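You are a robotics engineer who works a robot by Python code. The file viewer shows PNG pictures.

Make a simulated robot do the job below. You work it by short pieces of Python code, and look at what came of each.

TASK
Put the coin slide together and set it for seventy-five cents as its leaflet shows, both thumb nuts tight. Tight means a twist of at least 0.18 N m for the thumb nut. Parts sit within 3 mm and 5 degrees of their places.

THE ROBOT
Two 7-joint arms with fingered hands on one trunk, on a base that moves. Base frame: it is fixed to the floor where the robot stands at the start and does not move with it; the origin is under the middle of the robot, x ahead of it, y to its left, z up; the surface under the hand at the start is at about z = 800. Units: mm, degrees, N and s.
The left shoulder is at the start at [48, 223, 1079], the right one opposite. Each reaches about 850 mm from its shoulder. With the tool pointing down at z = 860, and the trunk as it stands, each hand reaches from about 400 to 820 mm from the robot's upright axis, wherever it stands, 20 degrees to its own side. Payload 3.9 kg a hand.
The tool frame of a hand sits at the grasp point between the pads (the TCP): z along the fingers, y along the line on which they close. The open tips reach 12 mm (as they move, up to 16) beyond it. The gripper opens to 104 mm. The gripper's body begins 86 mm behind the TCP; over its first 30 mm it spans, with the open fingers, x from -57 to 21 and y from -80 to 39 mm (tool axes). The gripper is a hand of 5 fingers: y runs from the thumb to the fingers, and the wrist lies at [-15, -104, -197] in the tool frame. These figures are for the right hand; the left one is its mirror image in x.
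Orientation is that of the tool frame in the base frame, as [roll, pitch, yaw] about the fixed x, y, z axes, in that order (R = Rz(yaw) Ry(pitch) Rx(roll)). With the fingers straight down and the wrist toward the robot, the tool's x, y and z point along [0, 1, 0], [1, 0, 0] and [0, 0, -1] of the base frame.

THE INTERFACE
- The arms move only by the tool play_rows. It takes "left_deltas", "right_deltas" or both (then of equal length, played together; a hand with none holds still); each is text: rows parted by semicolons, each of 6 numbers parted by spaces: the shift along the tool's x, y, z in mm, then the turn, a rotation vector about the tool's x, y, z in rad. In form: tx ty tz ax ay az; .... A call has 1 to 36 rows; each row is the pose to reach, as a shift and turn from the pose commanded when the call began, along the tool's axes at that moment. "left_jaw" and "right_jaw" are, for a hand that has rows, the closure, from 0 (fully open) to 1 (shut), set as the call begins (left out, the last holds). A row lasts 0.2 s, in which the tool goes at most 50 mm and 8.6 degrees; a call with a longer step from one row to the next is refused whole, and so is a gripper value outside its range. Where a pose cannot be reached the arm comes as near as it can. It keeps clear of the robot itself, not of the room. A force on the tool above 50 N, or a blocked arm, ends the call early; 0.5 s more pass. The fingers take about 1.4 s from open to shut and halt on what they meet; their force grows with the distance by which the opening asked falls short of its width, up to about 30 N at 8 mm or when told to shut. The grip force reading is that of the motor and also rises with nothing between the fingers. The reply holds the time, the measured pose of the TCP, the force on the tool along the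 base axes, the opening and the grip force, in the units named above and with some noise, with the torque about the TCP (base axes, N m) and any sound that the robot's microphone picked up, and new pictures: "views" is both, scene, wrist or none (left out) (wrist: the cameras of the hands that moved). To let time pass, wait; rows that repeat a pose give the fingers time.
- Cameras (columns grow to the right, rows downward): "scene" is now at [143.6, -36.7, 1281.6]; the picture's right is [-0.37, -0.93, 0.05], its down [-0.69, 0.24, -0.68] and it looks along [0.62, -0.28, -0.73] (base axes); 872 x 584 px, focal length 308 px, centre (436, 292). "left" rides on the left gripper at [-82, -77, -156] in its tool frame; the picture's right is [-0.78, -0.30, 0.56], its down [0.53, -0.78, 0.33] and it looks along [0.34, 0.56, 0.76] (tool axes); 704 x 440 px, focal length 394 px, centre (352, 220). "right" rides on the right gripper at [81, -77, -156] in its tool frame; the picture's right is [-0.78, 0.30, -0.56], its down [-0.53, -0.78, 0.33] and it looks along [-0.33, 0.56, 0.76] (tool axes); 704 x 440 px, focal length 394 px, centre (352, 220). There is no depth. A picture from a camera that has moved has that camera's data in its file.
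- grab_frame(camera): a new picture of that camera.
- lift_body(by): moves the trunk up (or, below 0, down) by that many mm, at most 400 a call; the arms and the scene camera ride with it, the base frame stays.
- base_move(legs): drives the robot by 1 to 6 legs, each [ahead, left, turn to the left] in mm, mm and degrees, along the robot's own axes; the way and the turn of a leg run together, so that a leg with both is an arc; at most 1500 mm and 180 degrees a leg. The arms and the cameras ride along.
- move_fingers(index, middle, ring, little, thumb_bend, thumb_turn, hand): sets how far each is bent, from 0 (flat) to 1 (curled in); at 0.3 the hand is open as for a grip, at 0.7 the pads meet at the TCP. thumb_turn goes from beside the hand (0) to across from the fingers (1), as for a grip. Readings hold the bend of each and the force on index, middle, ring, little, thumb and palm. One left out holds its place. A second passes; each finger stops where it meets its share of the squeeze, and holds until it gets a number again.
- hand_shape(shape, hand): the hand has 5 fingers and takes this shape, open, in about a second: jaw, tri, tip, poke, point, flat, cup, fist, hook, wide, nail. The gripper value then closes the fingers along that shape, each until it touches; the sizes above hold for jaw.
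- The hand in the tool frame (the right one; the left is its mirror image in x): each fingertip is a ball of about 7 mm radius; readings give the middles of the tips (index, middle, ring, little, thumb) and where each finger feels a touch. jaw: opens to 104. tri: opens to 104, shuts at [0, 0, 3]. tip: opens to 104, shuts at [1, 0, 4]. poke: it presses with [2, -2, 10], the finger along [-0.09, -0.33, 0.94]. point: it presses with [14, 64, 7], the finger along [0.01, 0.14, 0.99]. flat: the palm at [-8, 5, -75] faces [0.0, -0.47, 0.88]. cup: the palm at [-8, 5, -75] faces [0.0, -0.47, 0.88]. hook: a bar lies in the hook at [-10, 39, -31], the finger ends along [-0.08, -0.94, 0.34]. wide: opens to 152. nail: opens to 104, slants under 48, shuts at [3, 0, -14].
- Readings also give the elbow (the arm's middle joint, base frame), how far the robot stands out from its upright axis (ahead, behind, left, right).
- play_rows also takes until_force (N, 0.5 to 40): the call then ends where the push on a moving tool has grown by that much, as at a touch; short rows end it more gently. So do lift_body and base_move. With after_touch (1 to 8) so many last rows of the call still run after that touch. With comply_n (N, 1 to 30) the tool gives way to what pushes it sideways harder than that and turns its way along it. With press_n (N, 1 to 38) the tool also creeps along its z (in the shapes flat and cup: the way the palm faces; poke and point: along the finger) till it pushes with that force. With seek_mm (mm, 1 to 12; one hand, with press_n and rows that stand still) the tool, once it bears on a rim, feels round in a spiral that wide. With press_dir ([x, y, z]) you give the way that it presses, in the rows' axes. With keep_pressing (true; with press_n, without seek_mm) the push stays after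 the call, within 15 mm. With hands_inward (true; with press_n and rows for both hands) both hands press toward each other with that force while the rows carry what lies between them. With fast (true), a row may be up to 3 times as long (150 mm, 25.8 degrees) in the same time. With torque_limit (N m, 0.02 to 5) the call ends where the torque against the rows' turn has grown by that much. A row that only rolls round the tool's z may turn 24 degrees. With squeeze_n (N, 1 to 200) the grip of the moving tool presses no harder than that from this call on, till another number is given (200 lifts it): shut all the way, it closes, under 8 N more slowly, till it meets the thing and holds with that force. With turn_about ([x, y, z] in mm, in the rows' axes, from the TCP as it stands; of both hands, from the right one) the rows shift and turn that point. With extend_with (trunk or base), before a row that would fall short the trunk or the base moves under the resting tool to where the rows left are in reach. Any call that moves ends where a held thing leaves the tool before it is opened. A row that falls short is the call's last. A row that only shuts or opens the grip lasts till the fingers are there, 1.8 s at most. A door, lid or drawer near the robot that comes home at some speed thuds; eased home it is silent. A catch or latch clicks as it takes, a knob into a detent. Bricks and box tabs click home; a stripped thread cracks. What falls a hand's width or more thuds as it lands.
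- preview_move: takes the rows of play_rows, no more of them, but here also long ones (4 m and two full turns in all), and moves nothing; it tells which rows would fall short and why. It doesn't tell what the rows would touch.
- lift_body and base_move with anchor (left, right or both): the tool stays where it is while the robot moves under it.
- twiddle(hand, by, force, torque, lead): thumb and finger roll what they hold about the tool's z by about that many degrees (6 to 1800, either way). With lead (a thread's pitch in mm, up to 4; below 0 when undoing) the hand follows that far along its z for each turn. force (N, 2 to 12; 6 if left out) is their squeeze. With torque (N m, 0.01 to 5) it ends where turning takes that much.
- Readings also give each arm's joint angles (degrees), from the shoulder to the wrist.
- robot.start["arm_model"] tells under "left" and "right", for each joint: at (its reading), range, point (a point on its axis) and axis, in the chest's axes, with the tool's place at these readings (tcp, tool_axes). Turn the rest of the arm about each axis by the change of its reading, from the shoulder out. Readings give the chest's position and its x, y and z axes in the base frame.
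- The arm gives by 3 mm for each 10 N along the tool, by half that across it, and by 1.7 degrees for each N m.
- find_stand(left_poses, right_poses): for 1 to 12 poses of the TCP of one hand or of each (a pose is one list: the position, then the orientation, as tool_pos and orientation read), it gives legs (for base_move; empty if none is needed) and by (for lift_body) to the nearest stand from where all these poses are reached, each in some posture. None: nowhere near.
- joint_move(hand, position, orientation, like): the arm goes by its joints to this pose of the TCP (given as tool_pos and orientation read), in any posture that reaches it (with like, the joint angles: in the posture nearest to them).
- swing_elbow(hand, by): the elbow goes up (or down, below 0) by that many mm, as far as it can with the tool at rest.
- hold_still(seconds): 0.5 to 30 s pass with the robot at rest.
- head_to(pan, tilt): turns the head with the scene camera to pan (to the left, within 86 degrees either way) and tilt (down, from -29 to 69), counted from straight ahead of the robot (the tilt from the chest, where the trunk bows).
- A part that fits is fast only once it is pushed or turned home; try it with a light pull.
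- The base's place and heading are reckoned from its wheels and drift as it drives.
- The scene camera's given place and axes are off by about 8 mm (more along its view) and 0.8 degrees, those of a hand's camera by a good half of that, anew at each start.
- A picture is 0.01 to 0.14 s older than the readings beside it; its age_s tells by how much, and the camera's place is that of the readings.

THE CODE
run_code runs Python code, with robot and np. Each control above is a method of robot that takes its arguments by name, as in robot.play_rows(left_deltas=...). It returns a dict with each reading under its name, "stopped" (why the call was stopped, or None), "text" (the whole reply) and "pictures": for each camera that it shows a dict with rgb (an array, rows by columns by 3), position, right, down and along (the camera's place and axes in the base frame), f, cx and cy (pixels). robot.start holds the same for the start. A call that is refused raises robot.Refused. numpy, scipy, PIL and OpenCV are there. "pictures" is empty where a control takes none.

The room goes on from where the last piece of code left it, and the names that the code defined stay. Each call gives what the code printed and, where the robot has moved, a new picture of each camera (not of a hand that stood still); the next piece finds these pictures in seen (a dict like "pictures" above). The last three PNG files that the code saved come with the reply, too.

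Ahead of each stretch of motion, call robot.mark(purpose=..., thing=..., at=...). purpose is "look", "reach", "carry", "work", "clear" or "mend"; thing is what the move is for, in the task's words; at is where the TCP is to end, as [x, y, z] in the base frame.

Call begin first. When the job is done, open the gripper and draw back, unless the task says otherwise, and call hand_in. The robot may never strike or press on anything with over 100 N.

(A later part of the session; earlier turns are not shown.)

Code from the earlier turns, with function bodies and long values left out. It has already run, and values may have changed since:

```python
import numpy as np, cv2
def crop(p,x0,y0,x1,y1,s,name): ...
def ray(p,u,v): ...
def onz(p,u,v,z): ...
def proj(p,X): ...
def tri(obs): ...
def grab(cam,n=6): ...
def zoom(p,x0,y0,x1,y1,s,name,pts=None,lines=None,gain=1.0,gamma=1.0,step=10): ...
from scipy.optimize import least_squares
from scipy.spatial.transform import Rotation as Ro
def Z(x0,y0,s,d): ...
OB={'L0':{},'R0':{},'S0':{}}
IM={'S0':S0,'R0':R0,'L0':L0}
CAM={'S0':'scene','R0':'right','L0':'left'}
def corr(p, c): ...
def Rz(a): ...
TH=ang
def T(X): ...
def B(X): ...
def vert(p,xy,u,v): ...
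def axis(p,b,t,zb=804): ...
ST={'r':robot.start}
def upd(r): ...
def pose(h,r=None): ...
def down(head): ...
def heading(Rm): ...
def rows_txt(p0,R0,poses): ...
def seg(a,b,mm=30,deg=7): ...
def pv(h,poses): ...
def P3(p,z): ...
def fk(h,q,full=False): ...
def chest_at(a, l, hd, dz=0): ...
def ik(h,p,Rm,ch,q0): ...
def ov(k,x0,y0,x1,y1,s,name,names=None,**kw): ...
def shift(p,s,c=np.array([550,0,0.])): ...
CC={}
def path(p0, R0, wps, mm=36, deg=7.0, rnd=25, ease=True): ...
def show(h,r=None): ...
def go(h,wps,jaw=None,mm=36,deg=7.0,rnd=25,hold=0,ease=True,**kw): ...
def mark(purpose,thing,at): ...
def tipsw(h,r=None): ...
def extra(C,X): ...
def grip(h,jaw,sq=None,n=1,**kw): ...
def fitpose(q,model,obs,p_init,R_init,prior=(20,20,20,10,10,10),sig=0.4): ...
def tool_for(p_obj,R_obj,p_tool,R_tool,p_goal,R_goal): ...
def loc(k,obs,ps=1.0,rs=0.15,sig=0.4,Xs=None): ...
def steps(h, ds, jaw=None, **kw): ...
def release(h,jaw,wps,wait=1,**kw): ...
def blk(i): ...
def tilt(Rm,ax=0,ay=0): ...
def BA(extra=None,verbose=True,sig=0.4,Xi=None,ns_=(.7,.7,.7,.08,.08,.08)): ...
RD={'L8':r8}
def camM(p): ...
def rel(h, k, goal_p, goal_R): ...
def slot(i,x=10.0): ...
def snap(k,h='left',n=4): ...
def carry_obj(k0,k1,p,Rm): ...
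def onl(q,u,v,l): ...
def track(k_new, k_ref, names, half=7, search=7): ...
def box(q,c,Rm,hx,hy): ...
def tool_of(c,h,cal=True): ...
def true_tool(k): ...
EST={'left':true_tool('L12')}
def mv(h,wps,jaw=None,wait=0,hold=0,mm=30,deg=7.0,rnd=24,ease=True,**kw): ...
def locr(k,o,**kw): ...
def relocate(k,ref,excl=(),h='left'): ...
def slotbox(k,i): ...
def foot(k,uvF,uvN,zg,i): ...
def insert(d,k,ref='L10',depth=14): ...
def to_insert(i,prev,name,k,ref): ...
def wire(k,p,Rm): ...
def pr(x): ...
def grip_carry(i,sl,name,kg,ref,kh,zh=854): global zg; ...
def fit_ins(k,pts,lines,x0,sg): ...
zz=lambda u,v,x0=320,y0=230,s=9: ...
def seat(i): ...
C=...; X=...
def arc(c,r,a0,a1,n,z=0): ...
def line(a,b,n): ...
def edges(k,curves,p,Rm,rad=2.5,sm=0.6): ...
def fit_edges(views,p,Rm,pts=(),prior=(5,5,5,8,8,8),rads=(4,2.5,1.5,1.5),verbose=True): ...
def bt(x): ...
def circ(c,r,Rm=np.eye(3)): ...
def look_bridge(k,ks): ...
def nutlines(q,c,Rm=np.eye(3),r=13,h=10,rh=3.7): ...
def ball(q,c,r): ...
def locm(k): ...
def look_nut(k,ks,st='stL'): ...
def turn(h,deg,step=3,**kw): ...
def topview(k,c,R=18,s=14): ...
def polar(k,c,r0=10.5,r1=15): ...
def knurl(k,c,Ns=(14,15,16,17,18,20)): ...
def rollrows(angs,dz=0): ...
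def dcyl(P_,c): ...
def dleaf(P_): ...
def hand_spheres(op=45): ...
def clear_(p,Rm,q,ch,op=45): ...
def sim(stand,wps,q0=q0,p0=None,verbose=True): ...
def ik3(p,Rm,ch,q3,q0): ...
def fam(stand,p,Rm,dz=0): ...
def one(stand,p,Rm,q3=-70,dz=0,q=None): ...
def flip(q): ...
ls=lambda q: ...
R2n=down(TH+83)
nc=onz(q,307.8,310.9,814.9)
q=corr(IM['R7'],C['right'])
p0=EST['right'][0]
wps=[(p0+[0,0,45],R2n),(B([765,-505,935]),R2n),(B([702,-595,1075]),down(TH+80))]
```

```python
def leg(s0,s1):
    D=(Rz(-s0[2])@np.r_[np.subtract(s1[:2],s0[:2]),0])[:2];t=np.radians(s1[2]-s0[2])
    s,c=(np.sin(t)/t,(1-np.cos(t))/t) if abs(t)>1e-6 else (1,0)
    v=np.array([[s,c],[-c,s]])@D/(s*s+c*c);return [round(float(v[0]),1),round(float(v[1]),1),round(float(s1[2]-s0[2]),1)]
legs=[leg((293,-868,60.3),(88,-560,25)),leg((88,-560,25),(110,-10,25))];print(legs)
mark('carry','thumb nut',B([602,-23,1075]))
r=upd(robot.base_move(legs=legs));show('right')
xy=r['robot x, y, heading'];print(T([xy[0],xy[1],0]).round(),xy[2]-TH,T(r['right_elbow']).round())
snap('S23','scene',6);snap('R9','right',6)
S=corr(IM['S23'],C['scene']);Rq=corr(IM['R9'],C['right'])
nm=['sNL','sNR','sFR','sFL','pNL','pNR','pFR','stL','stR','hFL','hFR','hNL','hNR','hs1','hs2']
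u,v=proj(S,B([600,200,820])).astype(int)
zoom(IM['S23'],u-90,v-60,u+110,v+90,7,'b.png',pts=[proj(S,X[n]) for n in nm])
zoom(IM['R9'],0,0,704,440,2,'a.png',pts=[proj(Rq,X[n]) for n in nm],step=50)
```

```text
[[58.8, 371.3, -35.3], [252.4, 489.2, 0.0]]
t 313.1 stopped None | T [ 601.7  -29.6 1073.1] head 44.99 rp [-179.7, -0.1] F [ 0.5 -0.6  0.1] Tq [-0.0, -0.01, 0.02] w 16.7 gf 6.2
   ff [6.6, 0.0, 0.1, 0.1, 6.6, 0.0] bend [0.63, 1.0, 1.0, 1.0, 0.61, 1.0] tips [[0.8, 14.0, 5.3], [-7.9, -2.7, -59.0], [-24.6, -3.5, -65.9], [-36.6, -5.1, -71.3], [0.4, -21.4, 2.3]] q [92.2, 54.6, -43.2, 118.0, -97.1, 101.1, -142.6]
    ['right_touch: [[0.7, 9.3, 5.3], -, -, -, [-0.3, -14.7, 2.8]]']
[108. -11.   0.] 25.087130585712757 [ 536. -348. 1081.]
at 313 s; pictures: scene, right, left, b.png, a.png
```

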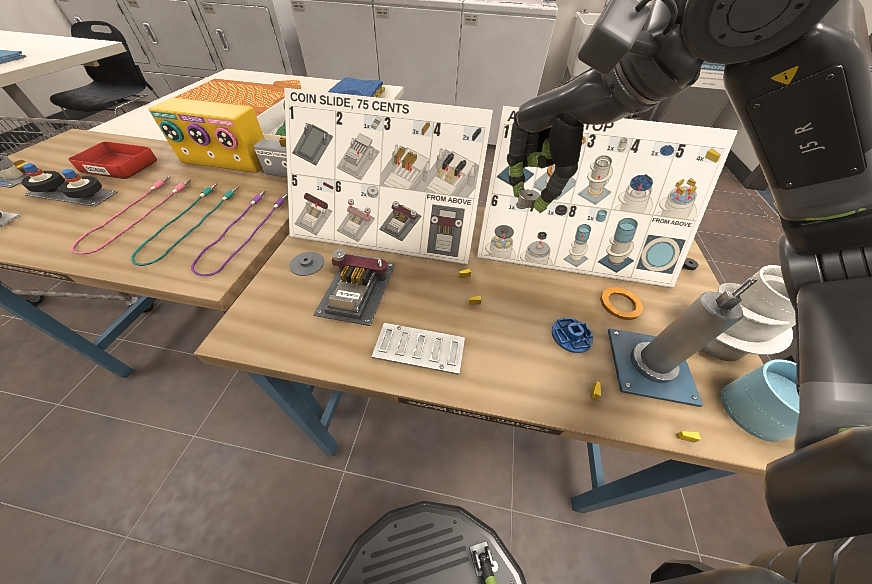

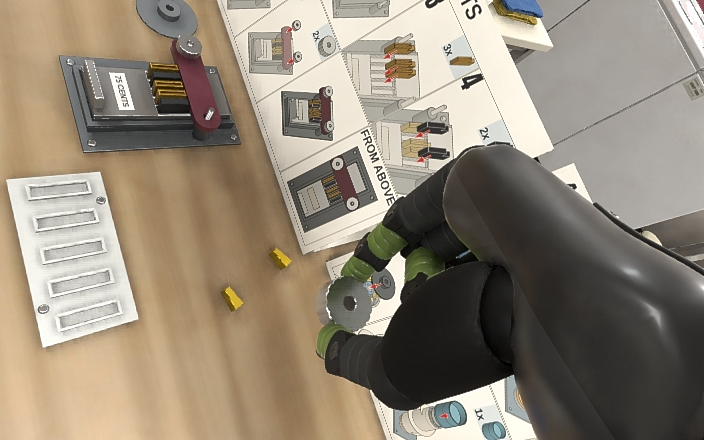

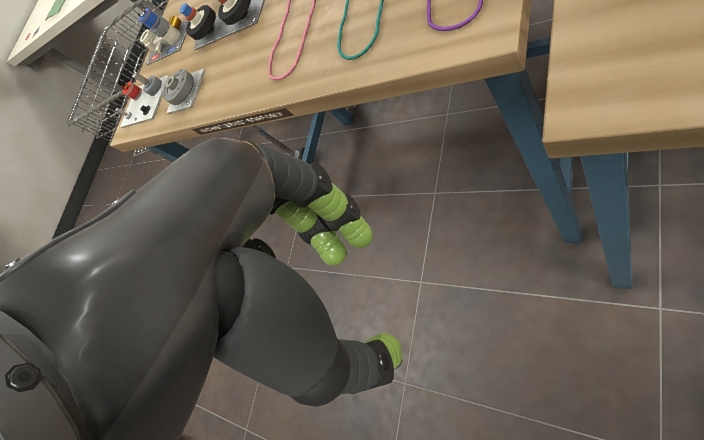

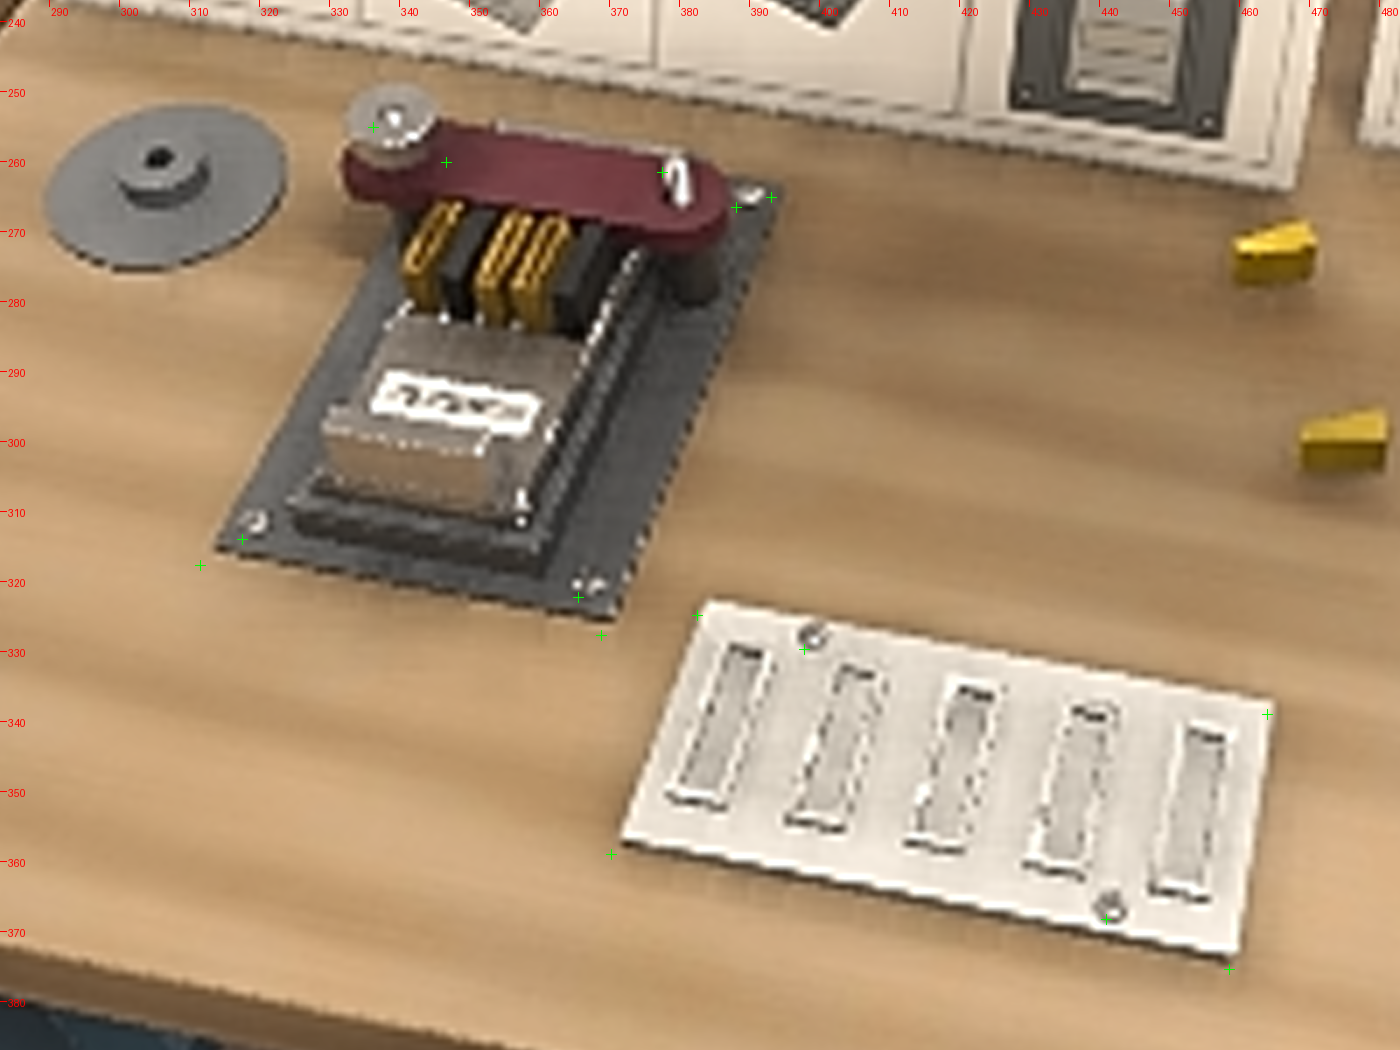

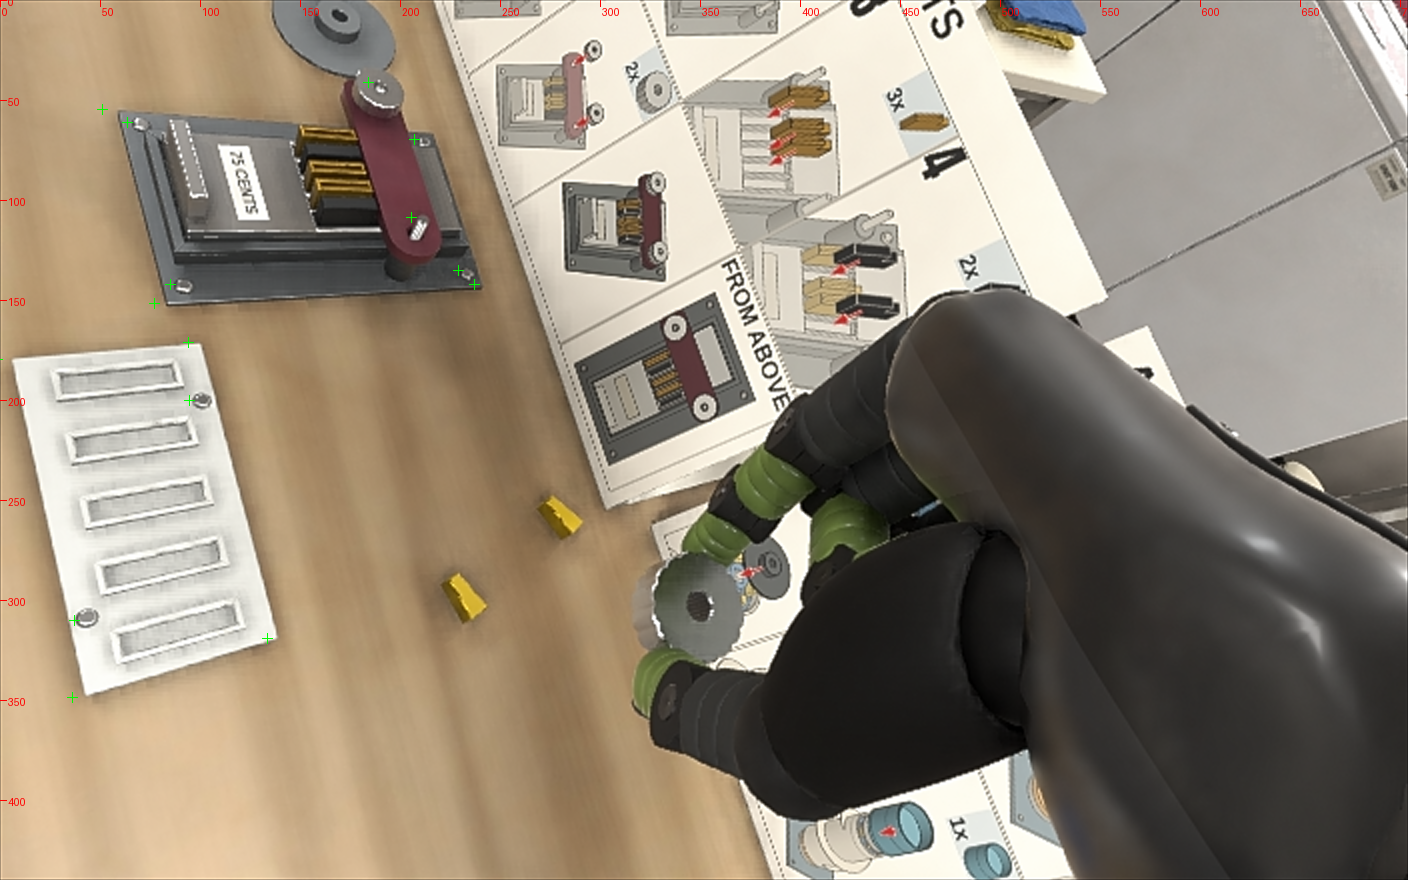

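```python
s0,s1=(108,-11,25.1),(105,120,12)
el=np.array([536,-348.])-s0[:2]
for t in np.linspace(0,1,5):
    print(np.round(np.array(s0[:2])+t*np.subtract(s1[:2],s0[:2])+(Rz(t*(s1[2]-s0[2]))@np.r_[el,0])[:2]))
for hd in (45,25,5): print(hd,one(s1,B([664,203,856]),down(TH+hd),q3=-55,q=np.array([70,30,-55,80,-130,75,-130.]))[::4])
mark('carry','thumb nut',B([582,-10,1073]))
r=upd(robot.base_move(legs=[leg(s0,s1)]));show('right')
xy=r['robot x, y, heading'];print(T([xy[0],xy[1],0]).round(),xy[2]-TH,T(r['right_elbow']).round())
snap('S24','scene',6);snap('R10','right',6)
S=corr(IM['S24'],C['scene']);Rq=corr(IM['R10'],C['right'])
u,v=proj(S,B([600,200,820])).astype(int)
zoom(IM['S24'],u-90,v-60,u+110,v+90,7,'b.png',pts=[proj(S,X[n]) for n in nm])
zoom(IM['R10'],0,0,352,352,4,'a.png',pts=[proj(Rq,X[n]) for n in nm],step=20)
```

```text
[ 536. -348.]
[ 515. -339.]
[ 493. -329.]
[ 470. -318.]
[ 445. -305.]
45 ([69, 23, -55, 96, -132, 79, -156], array([ 492., -142.,  943.]))
25 ([68, 19, -55, 98, -145, 90, -135], array([ 490., -120.,  933.]))
5 ([67, 13, -55, 96, -156, 102, -119], array([488., -86., 926.]))
t 314.8 stopped None | T [ 583.    -7.8 1073.5] head 32.09 rp [-179.6, 0.0] F [-0.3  0.3 -0.1] Tq [-0.03, 0.01, -0.03] w 17.9 gf 5.9
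   ff [6.2, 0.0, 0.0, 0.1, 6.1, 0.0] bend [0.63, 1.0, 1.0, 1.0, 0.61, 1.0] tips [[0.8, 13.6, 3.9], [-7.9, -2.7, -59.0], [-24.6, -3.5, -65.9], [-36.6, -5.1, -71.3], [2.1, -21.4, 2.9]] q [92.2, 54.6, -43.2, 118.0, -97.1, 101.1, -142.6]
    ['right_touch: [[1.1, 9.8, 4.4], -, -, -, [0.7, -15.3, 3.4]]']
[109. 118.   0.] 12.087130585712757 [ 450. -302. 1077.]
at 315 s; pictures: scene, right, left, b.png, a.png
```

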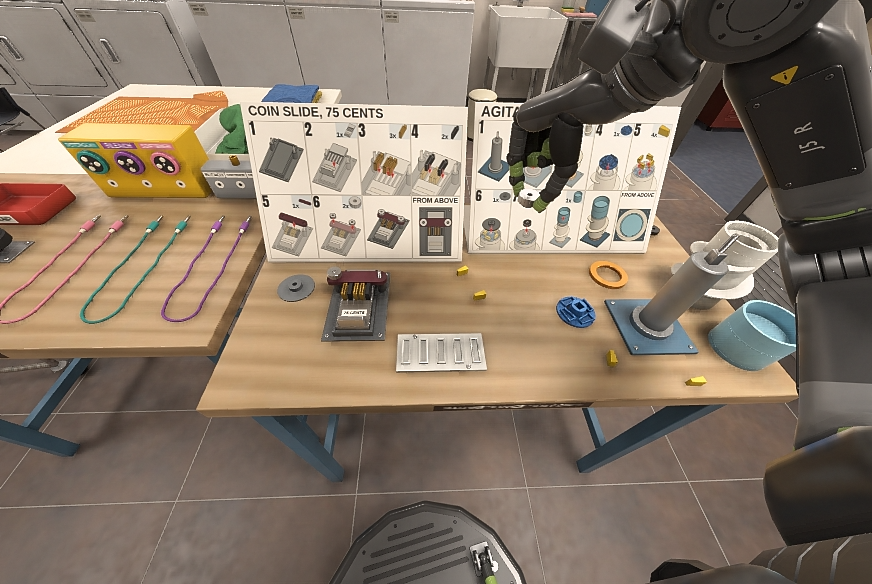

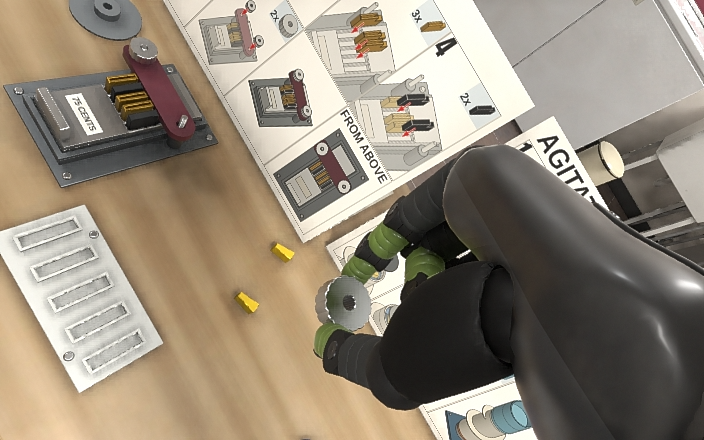

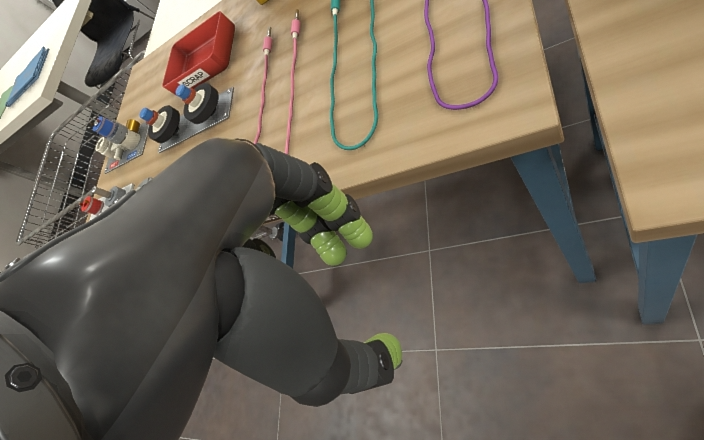

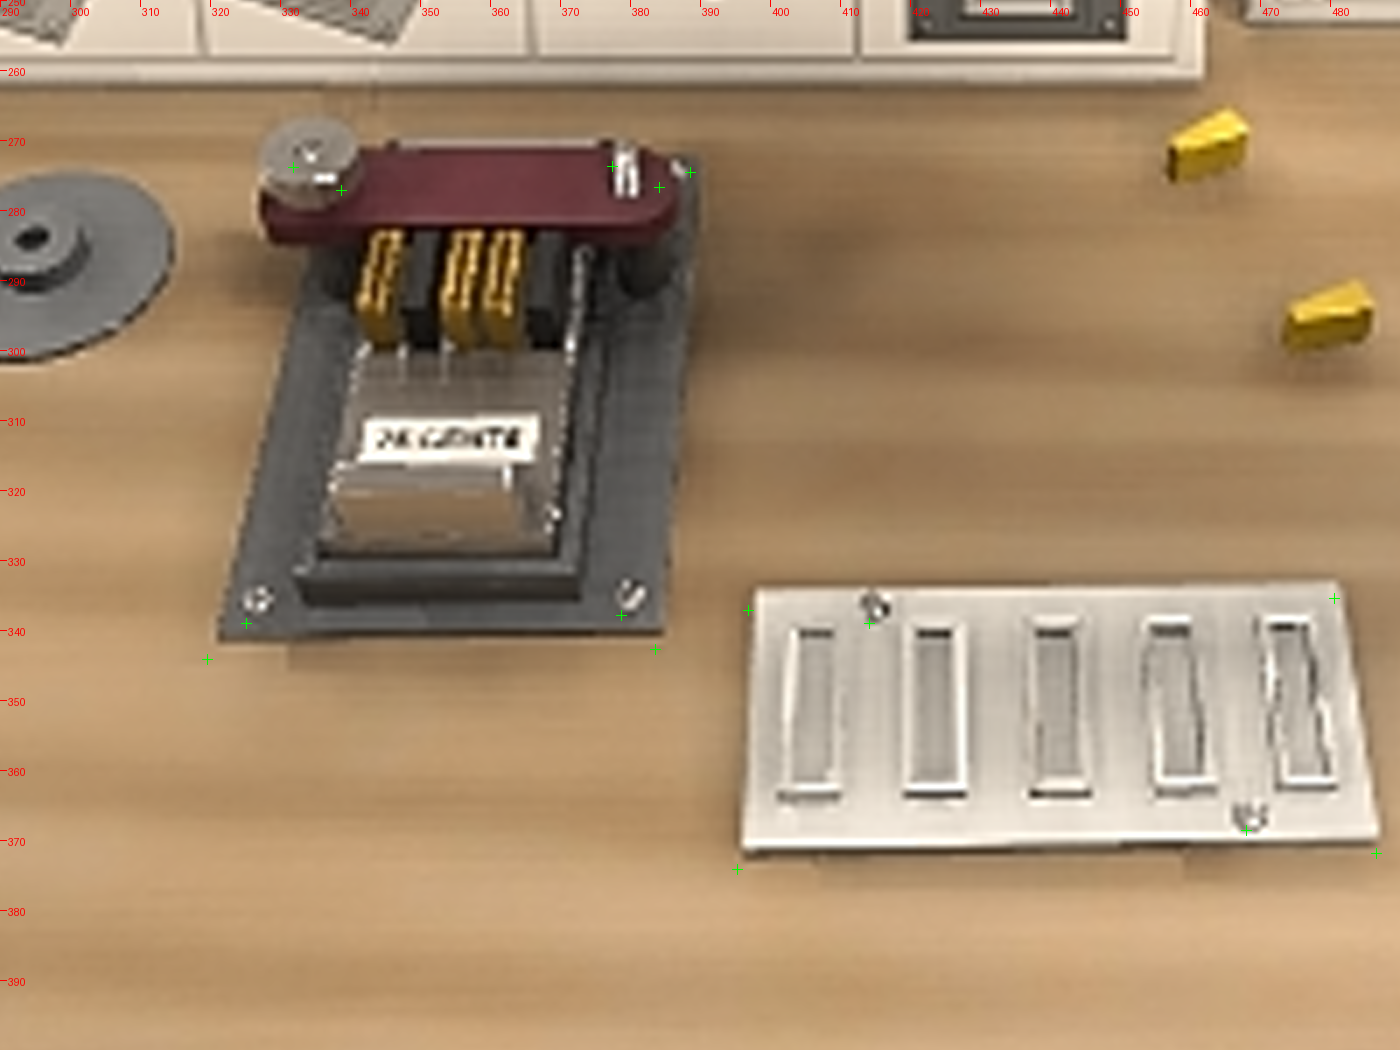

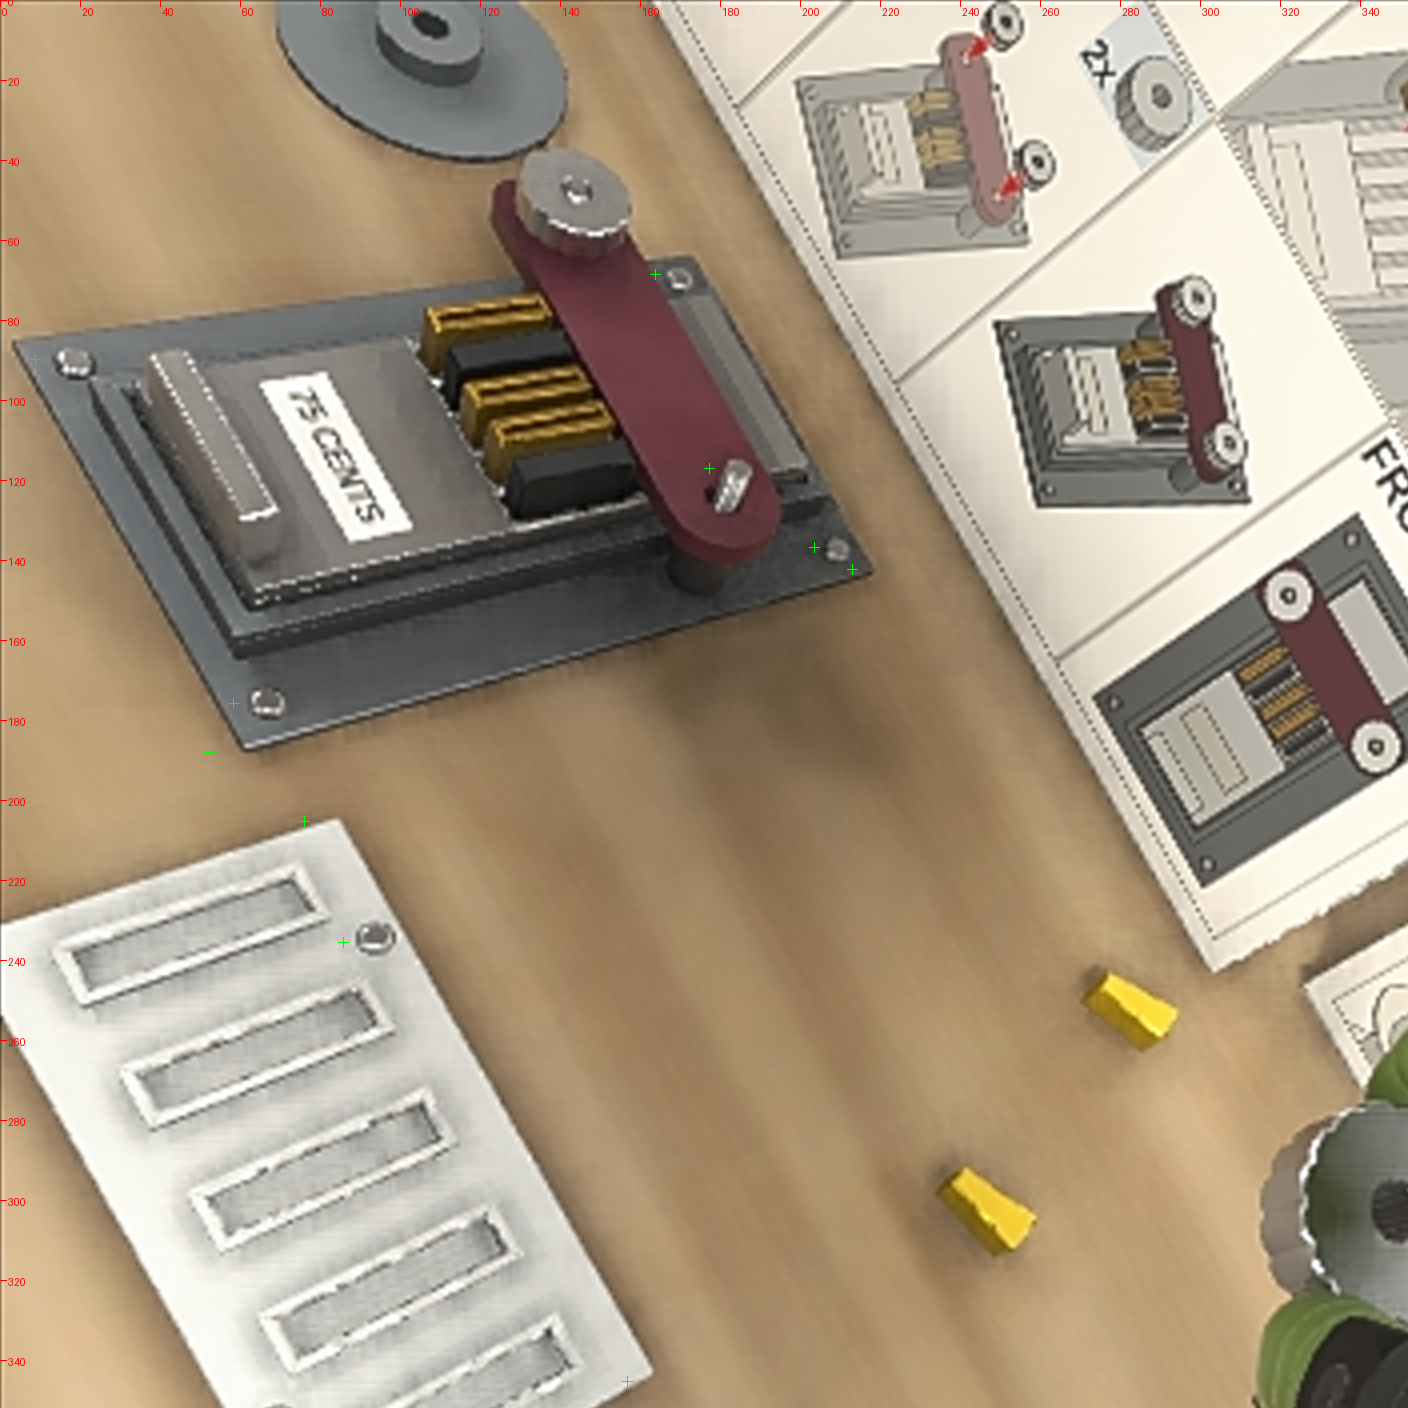

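```python
oR={'sNL':(18.8,90.2),'sNR':(66.8,175.5),'sFR':(209.5,137.3),'sFL':(170,69.5),'pNL':(3.2,85.5),'pNR':(61,187.2),'pFR':(218,143),'pFL':(173.5,64),'hFL':(85,204.7),'hs1':(93.7,234.2),'hFR':(163.2,343),'stR':(184,117),'Slb1':(79.7,93.2),'Slb2':(103,131.5),'Slb3':(87.7,135.3),'Slb4':(65,95.5)}
oS={'sNL':(326.7,335.6),'sNR':(380,335),'pNL':(321,341),'pNR':(384.8,340.2),'hFL':(398,334),'hFR':(481,333),'hNL':(396,370.8),'hNR':(487,369.3),'hs1':(415,336.5),'hs2':(468.3,366.5),'stR':(379.2,271)}
c0_=X['stR']
def tomap(p,w):
    Rw=Rz(w[3]);q=dict(p);q['position']=c0_+Rw@(np.asarray(p['position'])-c0_)+w[:3]
    for k in('right','down','along'): q[k]=Rw@np.asarray(p[k])
    return q
def f(w): return np.r_[np.concatenate([proj(tomap(Rq,w),X[n])-v for n,v in oR.items()]),0.5*np.concatenate([proj(tomap(S,w),X[n])-v for n,v in oS.items()]),w[2]/2]
s=least_squares(f,np.zeros(4),loss='soft_l1');W=s.x;print(T(W[:3]).round(2),W[3],np.round(f(W),1))
_snap=snap
def snap(k,h='left',n=4):
    IM[k]=tomap(grab(h,n),W);CAM[k]=h;RD[k]=ST['r'];return IM[k]
def mpose(h):
    p,Rm=pose(h);Rw=Rz(W[3]);return c0_+Rw@(p-c0_)+W[:3],Rw@Rm
IM['R10']=tomap(IM['R10'],W);IM['S24']=tomap(IM['S24'],W)
locr('R10',oR);OB['R10']=oR;locr('S24',oS);OB['S24']=oS
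pt,Rt=true_tool('R10');print(T(pt).round(1),T(mpose('right')[0]).round(1),heading(Rt)-TH)
zoom(IM['R10'],295,235,405,360,9,'a.png')
```

```text
[-6.6  1.8  0.6] 0.2850706964718043 [-0.1 -0.   0.2 -0.2 -0.3 -0.1  0.3  0.1  0.  -0.1  0.1  0.1  0.6 -0.4
 -0.3 -0.2 -0.6 -0.4  0.2  0.1  0.   0.1  0.3  0.7  1.  -0.2 -0.   0.5
 -0.7  0.2 -0.5  0.1  0.1  0.1 -0.1 -0.   0.1 -0.1 -0.1 -0.2 -0.1  0.2
 -0.   0.   0.1  0.  -0.2 -0.2 -0.  -0.1 -0.  -0.4 -0.2  0.2  0.3]
loc R10 [0.06, 0.28, -0.11, 0.02, -0.0, 0.02] rms 0.36 {'Slb1': [1.0, -0.2]}
loc S24 [-0.12, -0.06, 0.66, 0.01, -0.02, -0.09] rms 0.24 {}
[ 578.1   -6.9 1073.5] [ 577.5   -6.3 1074. ] 32.42003542384529
at 315 s; pictures: a.png
```

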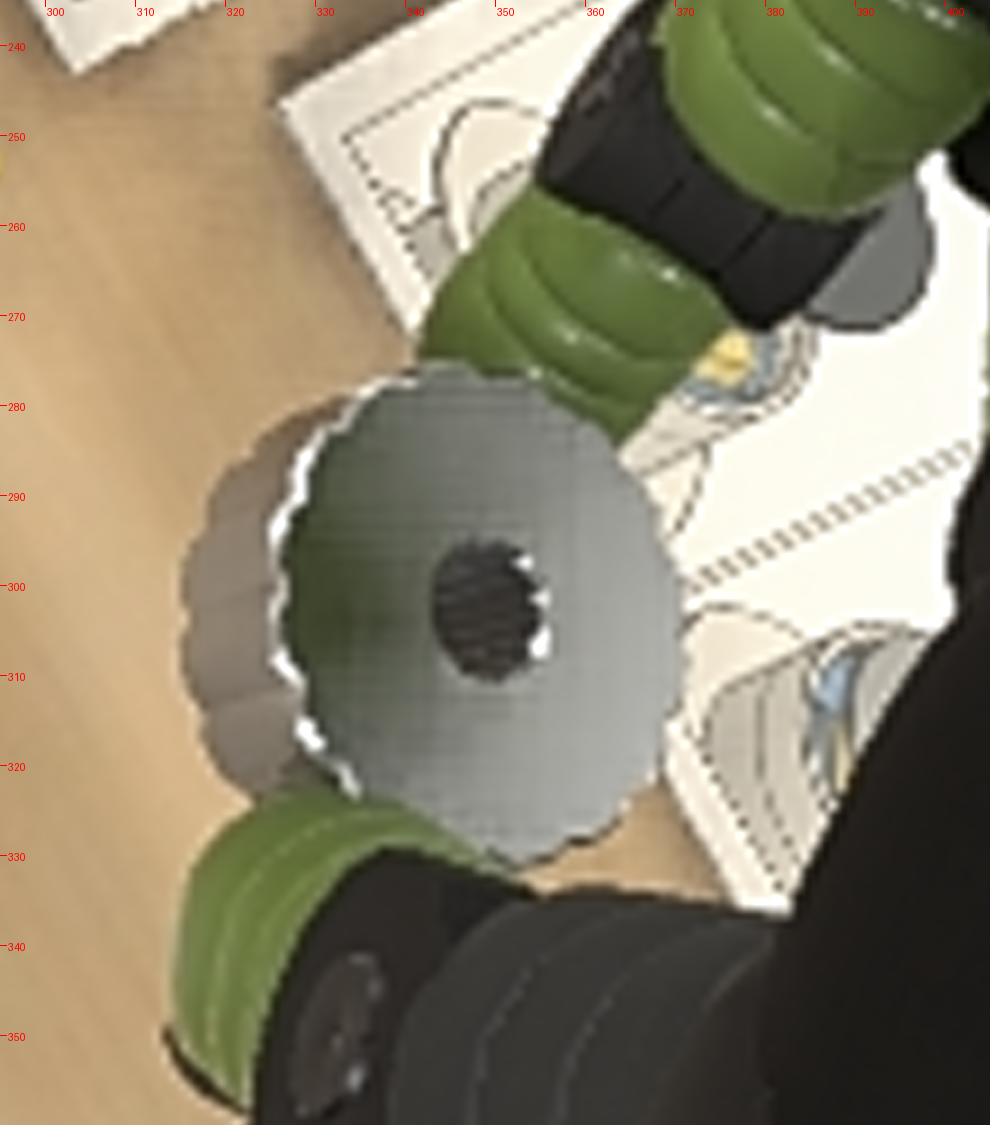

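```python
def in_tool(k,u,v,z):
    pt,Rt=true_tool(k);o,d=ray(CC[k],u,v);o=Rt.T@(o-pt);d=Rt.T@d;return o+d*(z-o[2])/d[2]
NT2=in_tool('R10',349.3,302.6,-0.8);print(NT2.round(1))
EST['right']=(pt,mpose('right')[1])
R3n=down(TH+42)
tg=X['stR']+[0,0,14+9]-R3n@NT2
wps=[(B([622,130,985]),down(TH+38)),(tg+B([-3,-4,28]),R3n),(tg,R3n)]
dW=pose('right')[0]-pt
print(pv('right',[(p+dW,Rm) for p,Rm in wps]))
mark('carry','thumb nut',tg+dW-[0,0,20])
r=mv('right',wps,mm=32,rnd=40);print(T(r['right_elbow']).round())
snap('R11','right',6);snap('S25','scene',6)
q=corr(IM['R11'],C['right'])
zoom(IM['R11'],60,60,420,440,3.5,'a.png',pts=[proj(q,X[n]) for n in list(oR)+['stL','N01','N12','N23','N34','N45']],step=20)
zoom(IM['S25'],310,225,430,345,9,'b.png')
```

```text
[ 0.  -1.3 -0.8]
every row is in reach
right fingertips at the last pose, as now bent (base frame): [[702.0, -83.0, 878.0], [689.0, -97.0, 941.0], [693.0, -114.0, 948.0], [695.0, -125.0, 953.0], [668.0, -93.0, 879.0]]
t 317.4 stopped None | T [666.2 204.7 879.2] head 41.39 rp [179.9, 0.1] F [0.  0.2 0.3] Tq [-0.0, 0.03, 0.04] w 17.9 gf 6.1
   ff [6.4, 0.0, 0.1, 0.0, 6.4, 0.0] bend [0.63, 1.0, 1.0, 1.0, 0.61, 1.0] tips [[1.3, 14.9, 4.1], [-7.9, -2.7, -59.0], [-24.6, -3.5, -65.9], [-36.6, -5.1, -71.3], [-0.3, -21.6, 3.0]] q [78.7, 25.5, -65.5, 95.6, -126.5, 76.1, -145.9]
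    ['right_touch: [[1.1, 10.2, 3.4], -, -, -, [-0.4, -14.8, 2.1]]', "right joints allow a turn about the tool's z of: [140.0, -20.0]"]
[ 508. -155.  992.]
at 317 s; pictures: scene, right, a.png, b.png
```

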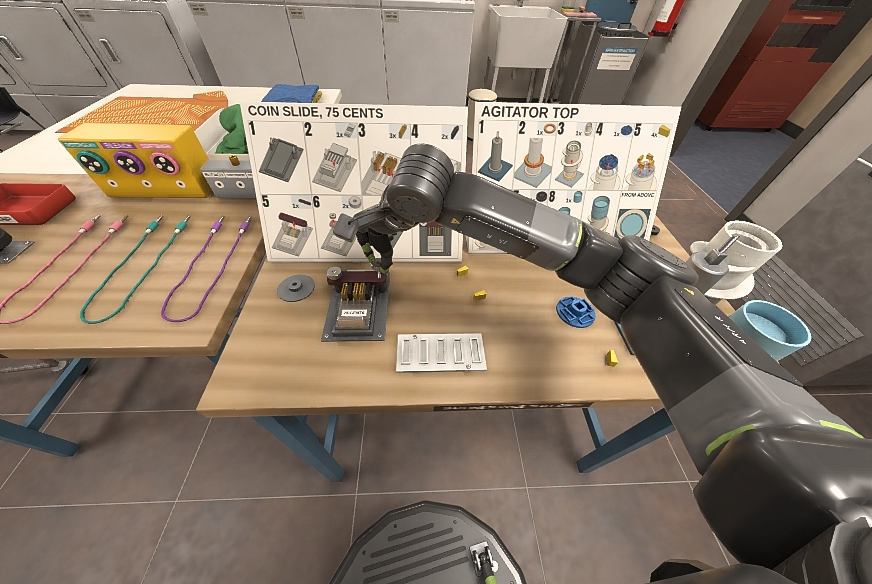

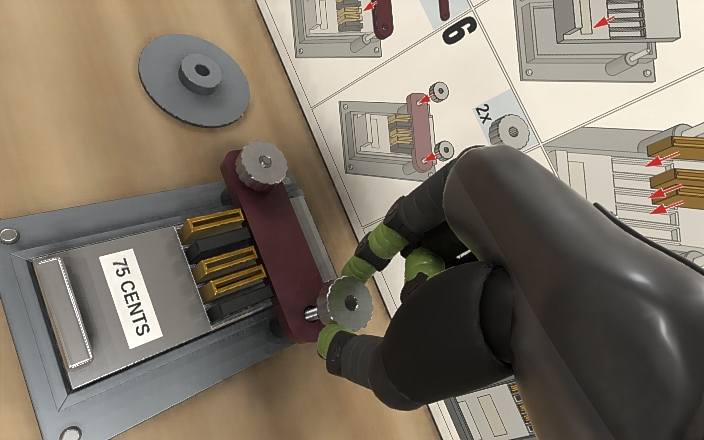

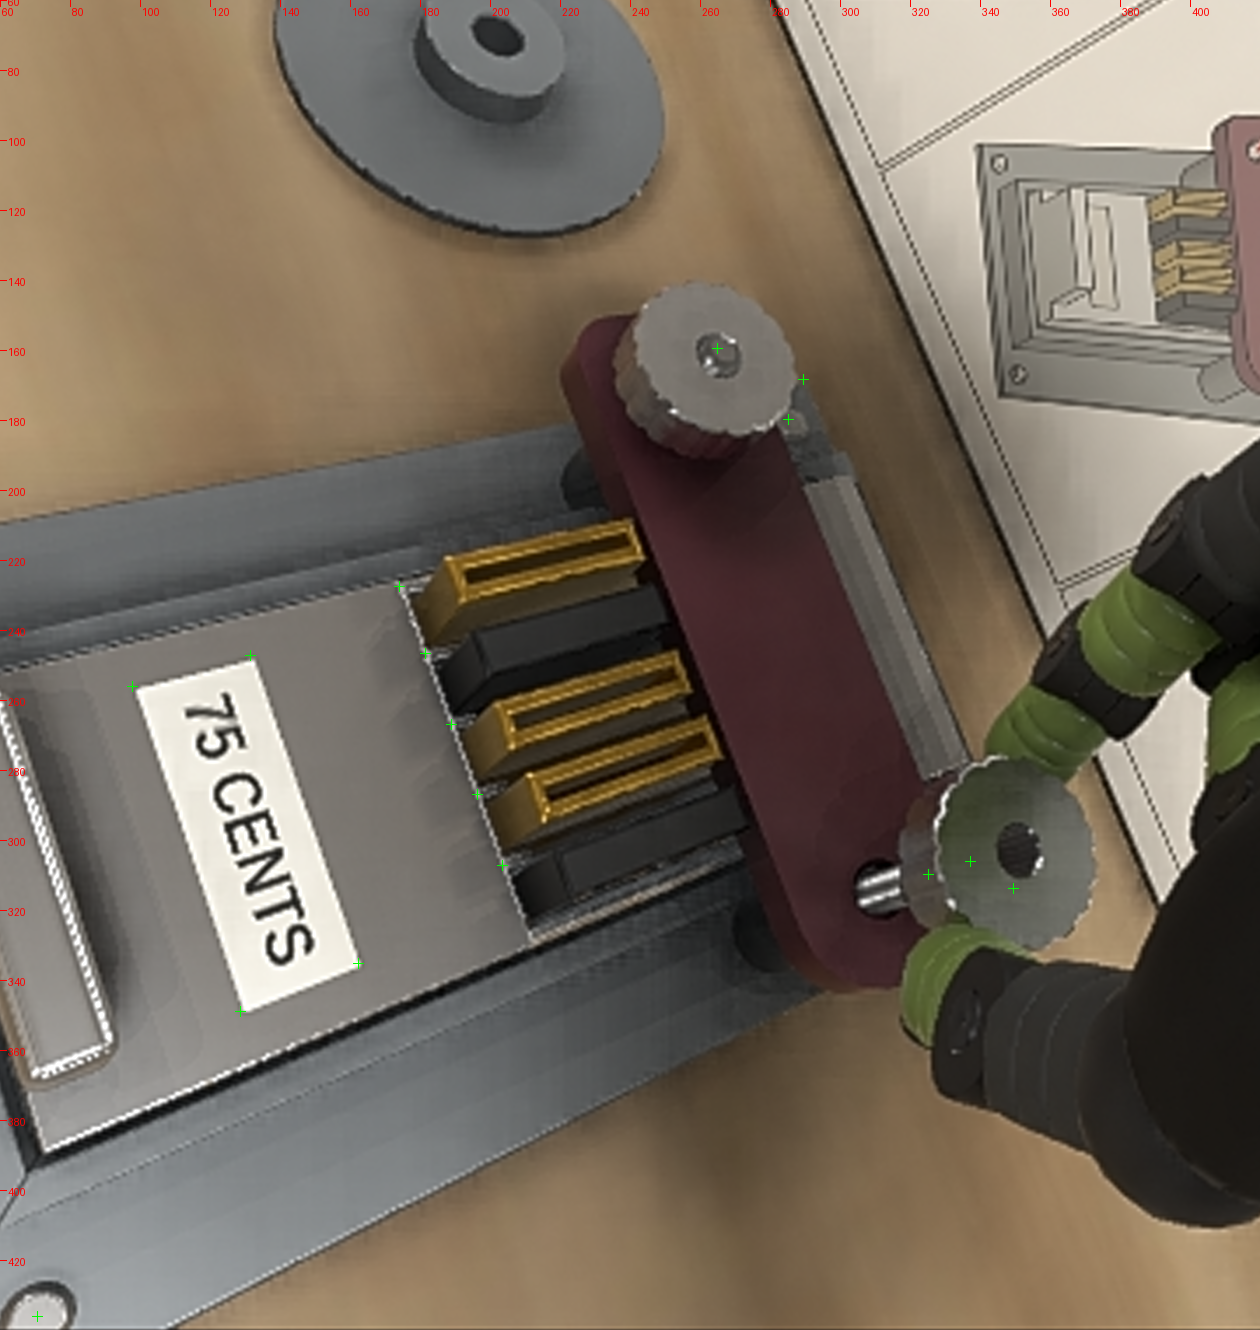

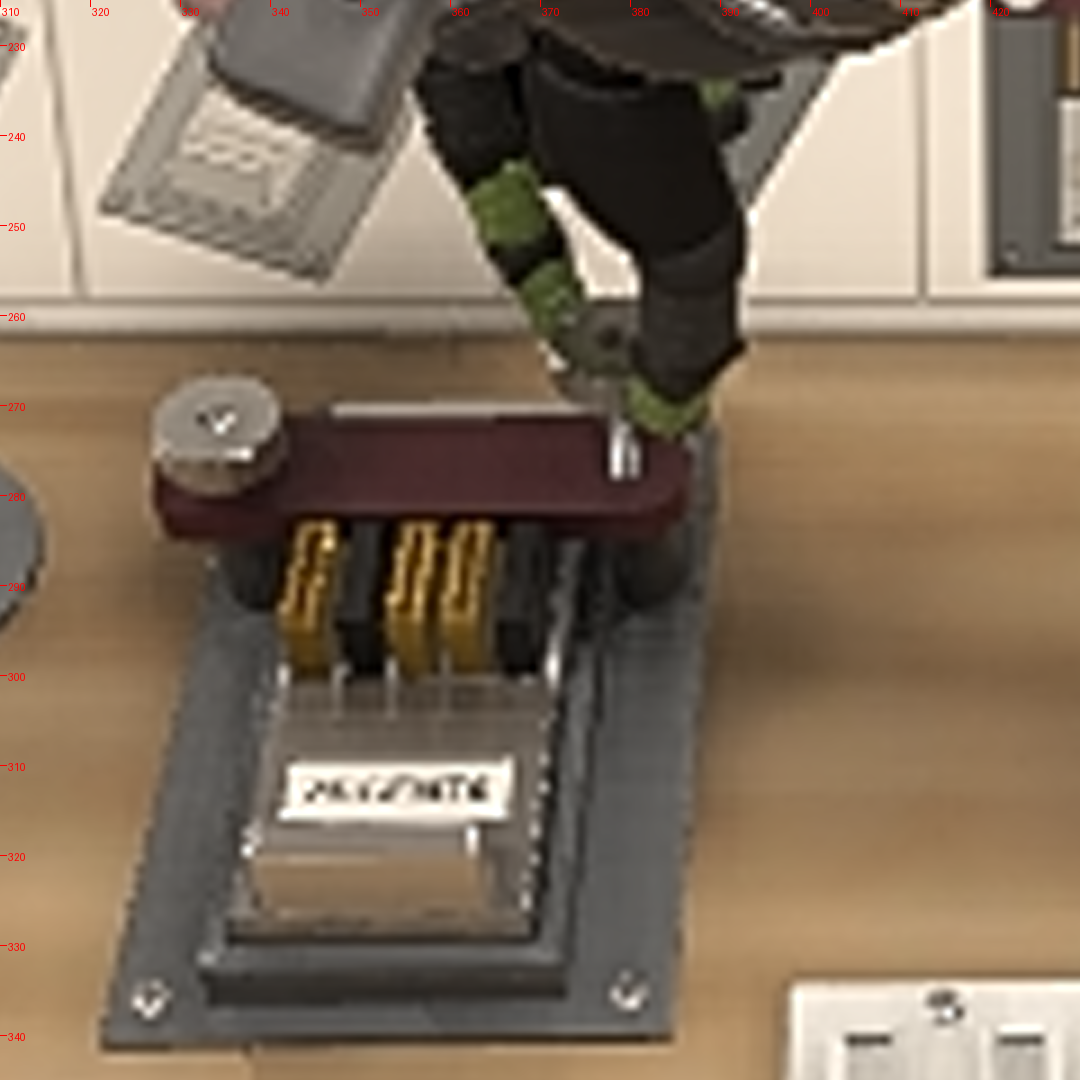

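```python
X['nutL']=B([657.9,290.4,857.0])
o={'Slb1':(132.6,248.2),'Slb2':(162.7,335.3),'Slb3':(129,349.2),'Slb4':(98.3,256.5),'N01':(174.3,227.6),'N12':(181.5,247.2),'N23':(189,267),'N34':(196.7,287),'N45':(204,307.3),'nutL':(265.3,161.3),'sNR':(70.8,435.5),'sNL':(8.5,236)}
o2=track('R11','L10',['Slb1','Slb2','Slb3','Slb4']);print(o2)
locr('R11',o);OB['R11']=o
pt,Rt=true_tool('R11');print(T(pt).round(1),T(mpose('right')[0]).round(1),np.round(Ro.from_matrix(R3n.T@Rt).as_rotvec(degrees=True),2))
NT2=in_tool('R11',351.0,302.6,-0.8);nc=pt+Rt@NT2;print(NT2.round(1),T(nc).round(1))
locr('S25',track('S25','S24',[n for n in oS if n!='stR']),ps=1.5,rs=0.2)
print(T(tri([(CC['R11'],351,302.6),(CC['S25'],377.8,262.3)])[0]).round(1))
q=CC['R11']
zoom(IM['R11'],290,255,390,345,11,'a.png',lines=nutlines(q,nc)+[proj(q,circ(X['stR']-[0,0,15.5],3)),proj(q,circ(X['stR']-[0,0,10],3))],gamma=0.7)
q=CC['S25']
zoom(IM['S25'],360,245,400,285,22,'b.png',lines=nutlines(q,nc)+[proj(q,circ(X['stR'],3))],gamma=0.6,step=5)
```

```text
{'Slb1': (np.float64(132.68433137597492), np.float64(248.30186908336216)), 'Slb2': (np.float64(163.2116935824008), np.float64(336.10258411610334)), 'Slb3': (np.float64(129.78683868993343), np.float64(349.48392482553555)), 'Slb4': (np.float64(98.5968128934982), np.float64(257.1835038736069))}
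loc R11 [-0.11, -0.21, -0.13, -0.02, -0.0, -0.02] rms 0.53 {'nutL': [-1.8, 0.3], 'sNL': [0.3, -1.1]}
loc R11 [0.03, -0.12, -0.53, -0.0, 0.03, 0.04] rms 0.36 {}
[659.9 206.3 879.1] [659.7 206.5 879.7] [-0.1 -0.1  0.4]
[-0.8 -0.8 -0.8] [659.8 205.1 879.9]
loc S25 [-0.18, -0.06, 1.01, 0.0, -0.02, -0.05] rms 0.26 {}
[657.7 205.2 883.1]
at 317 s; pictures: a.png, b.png
```

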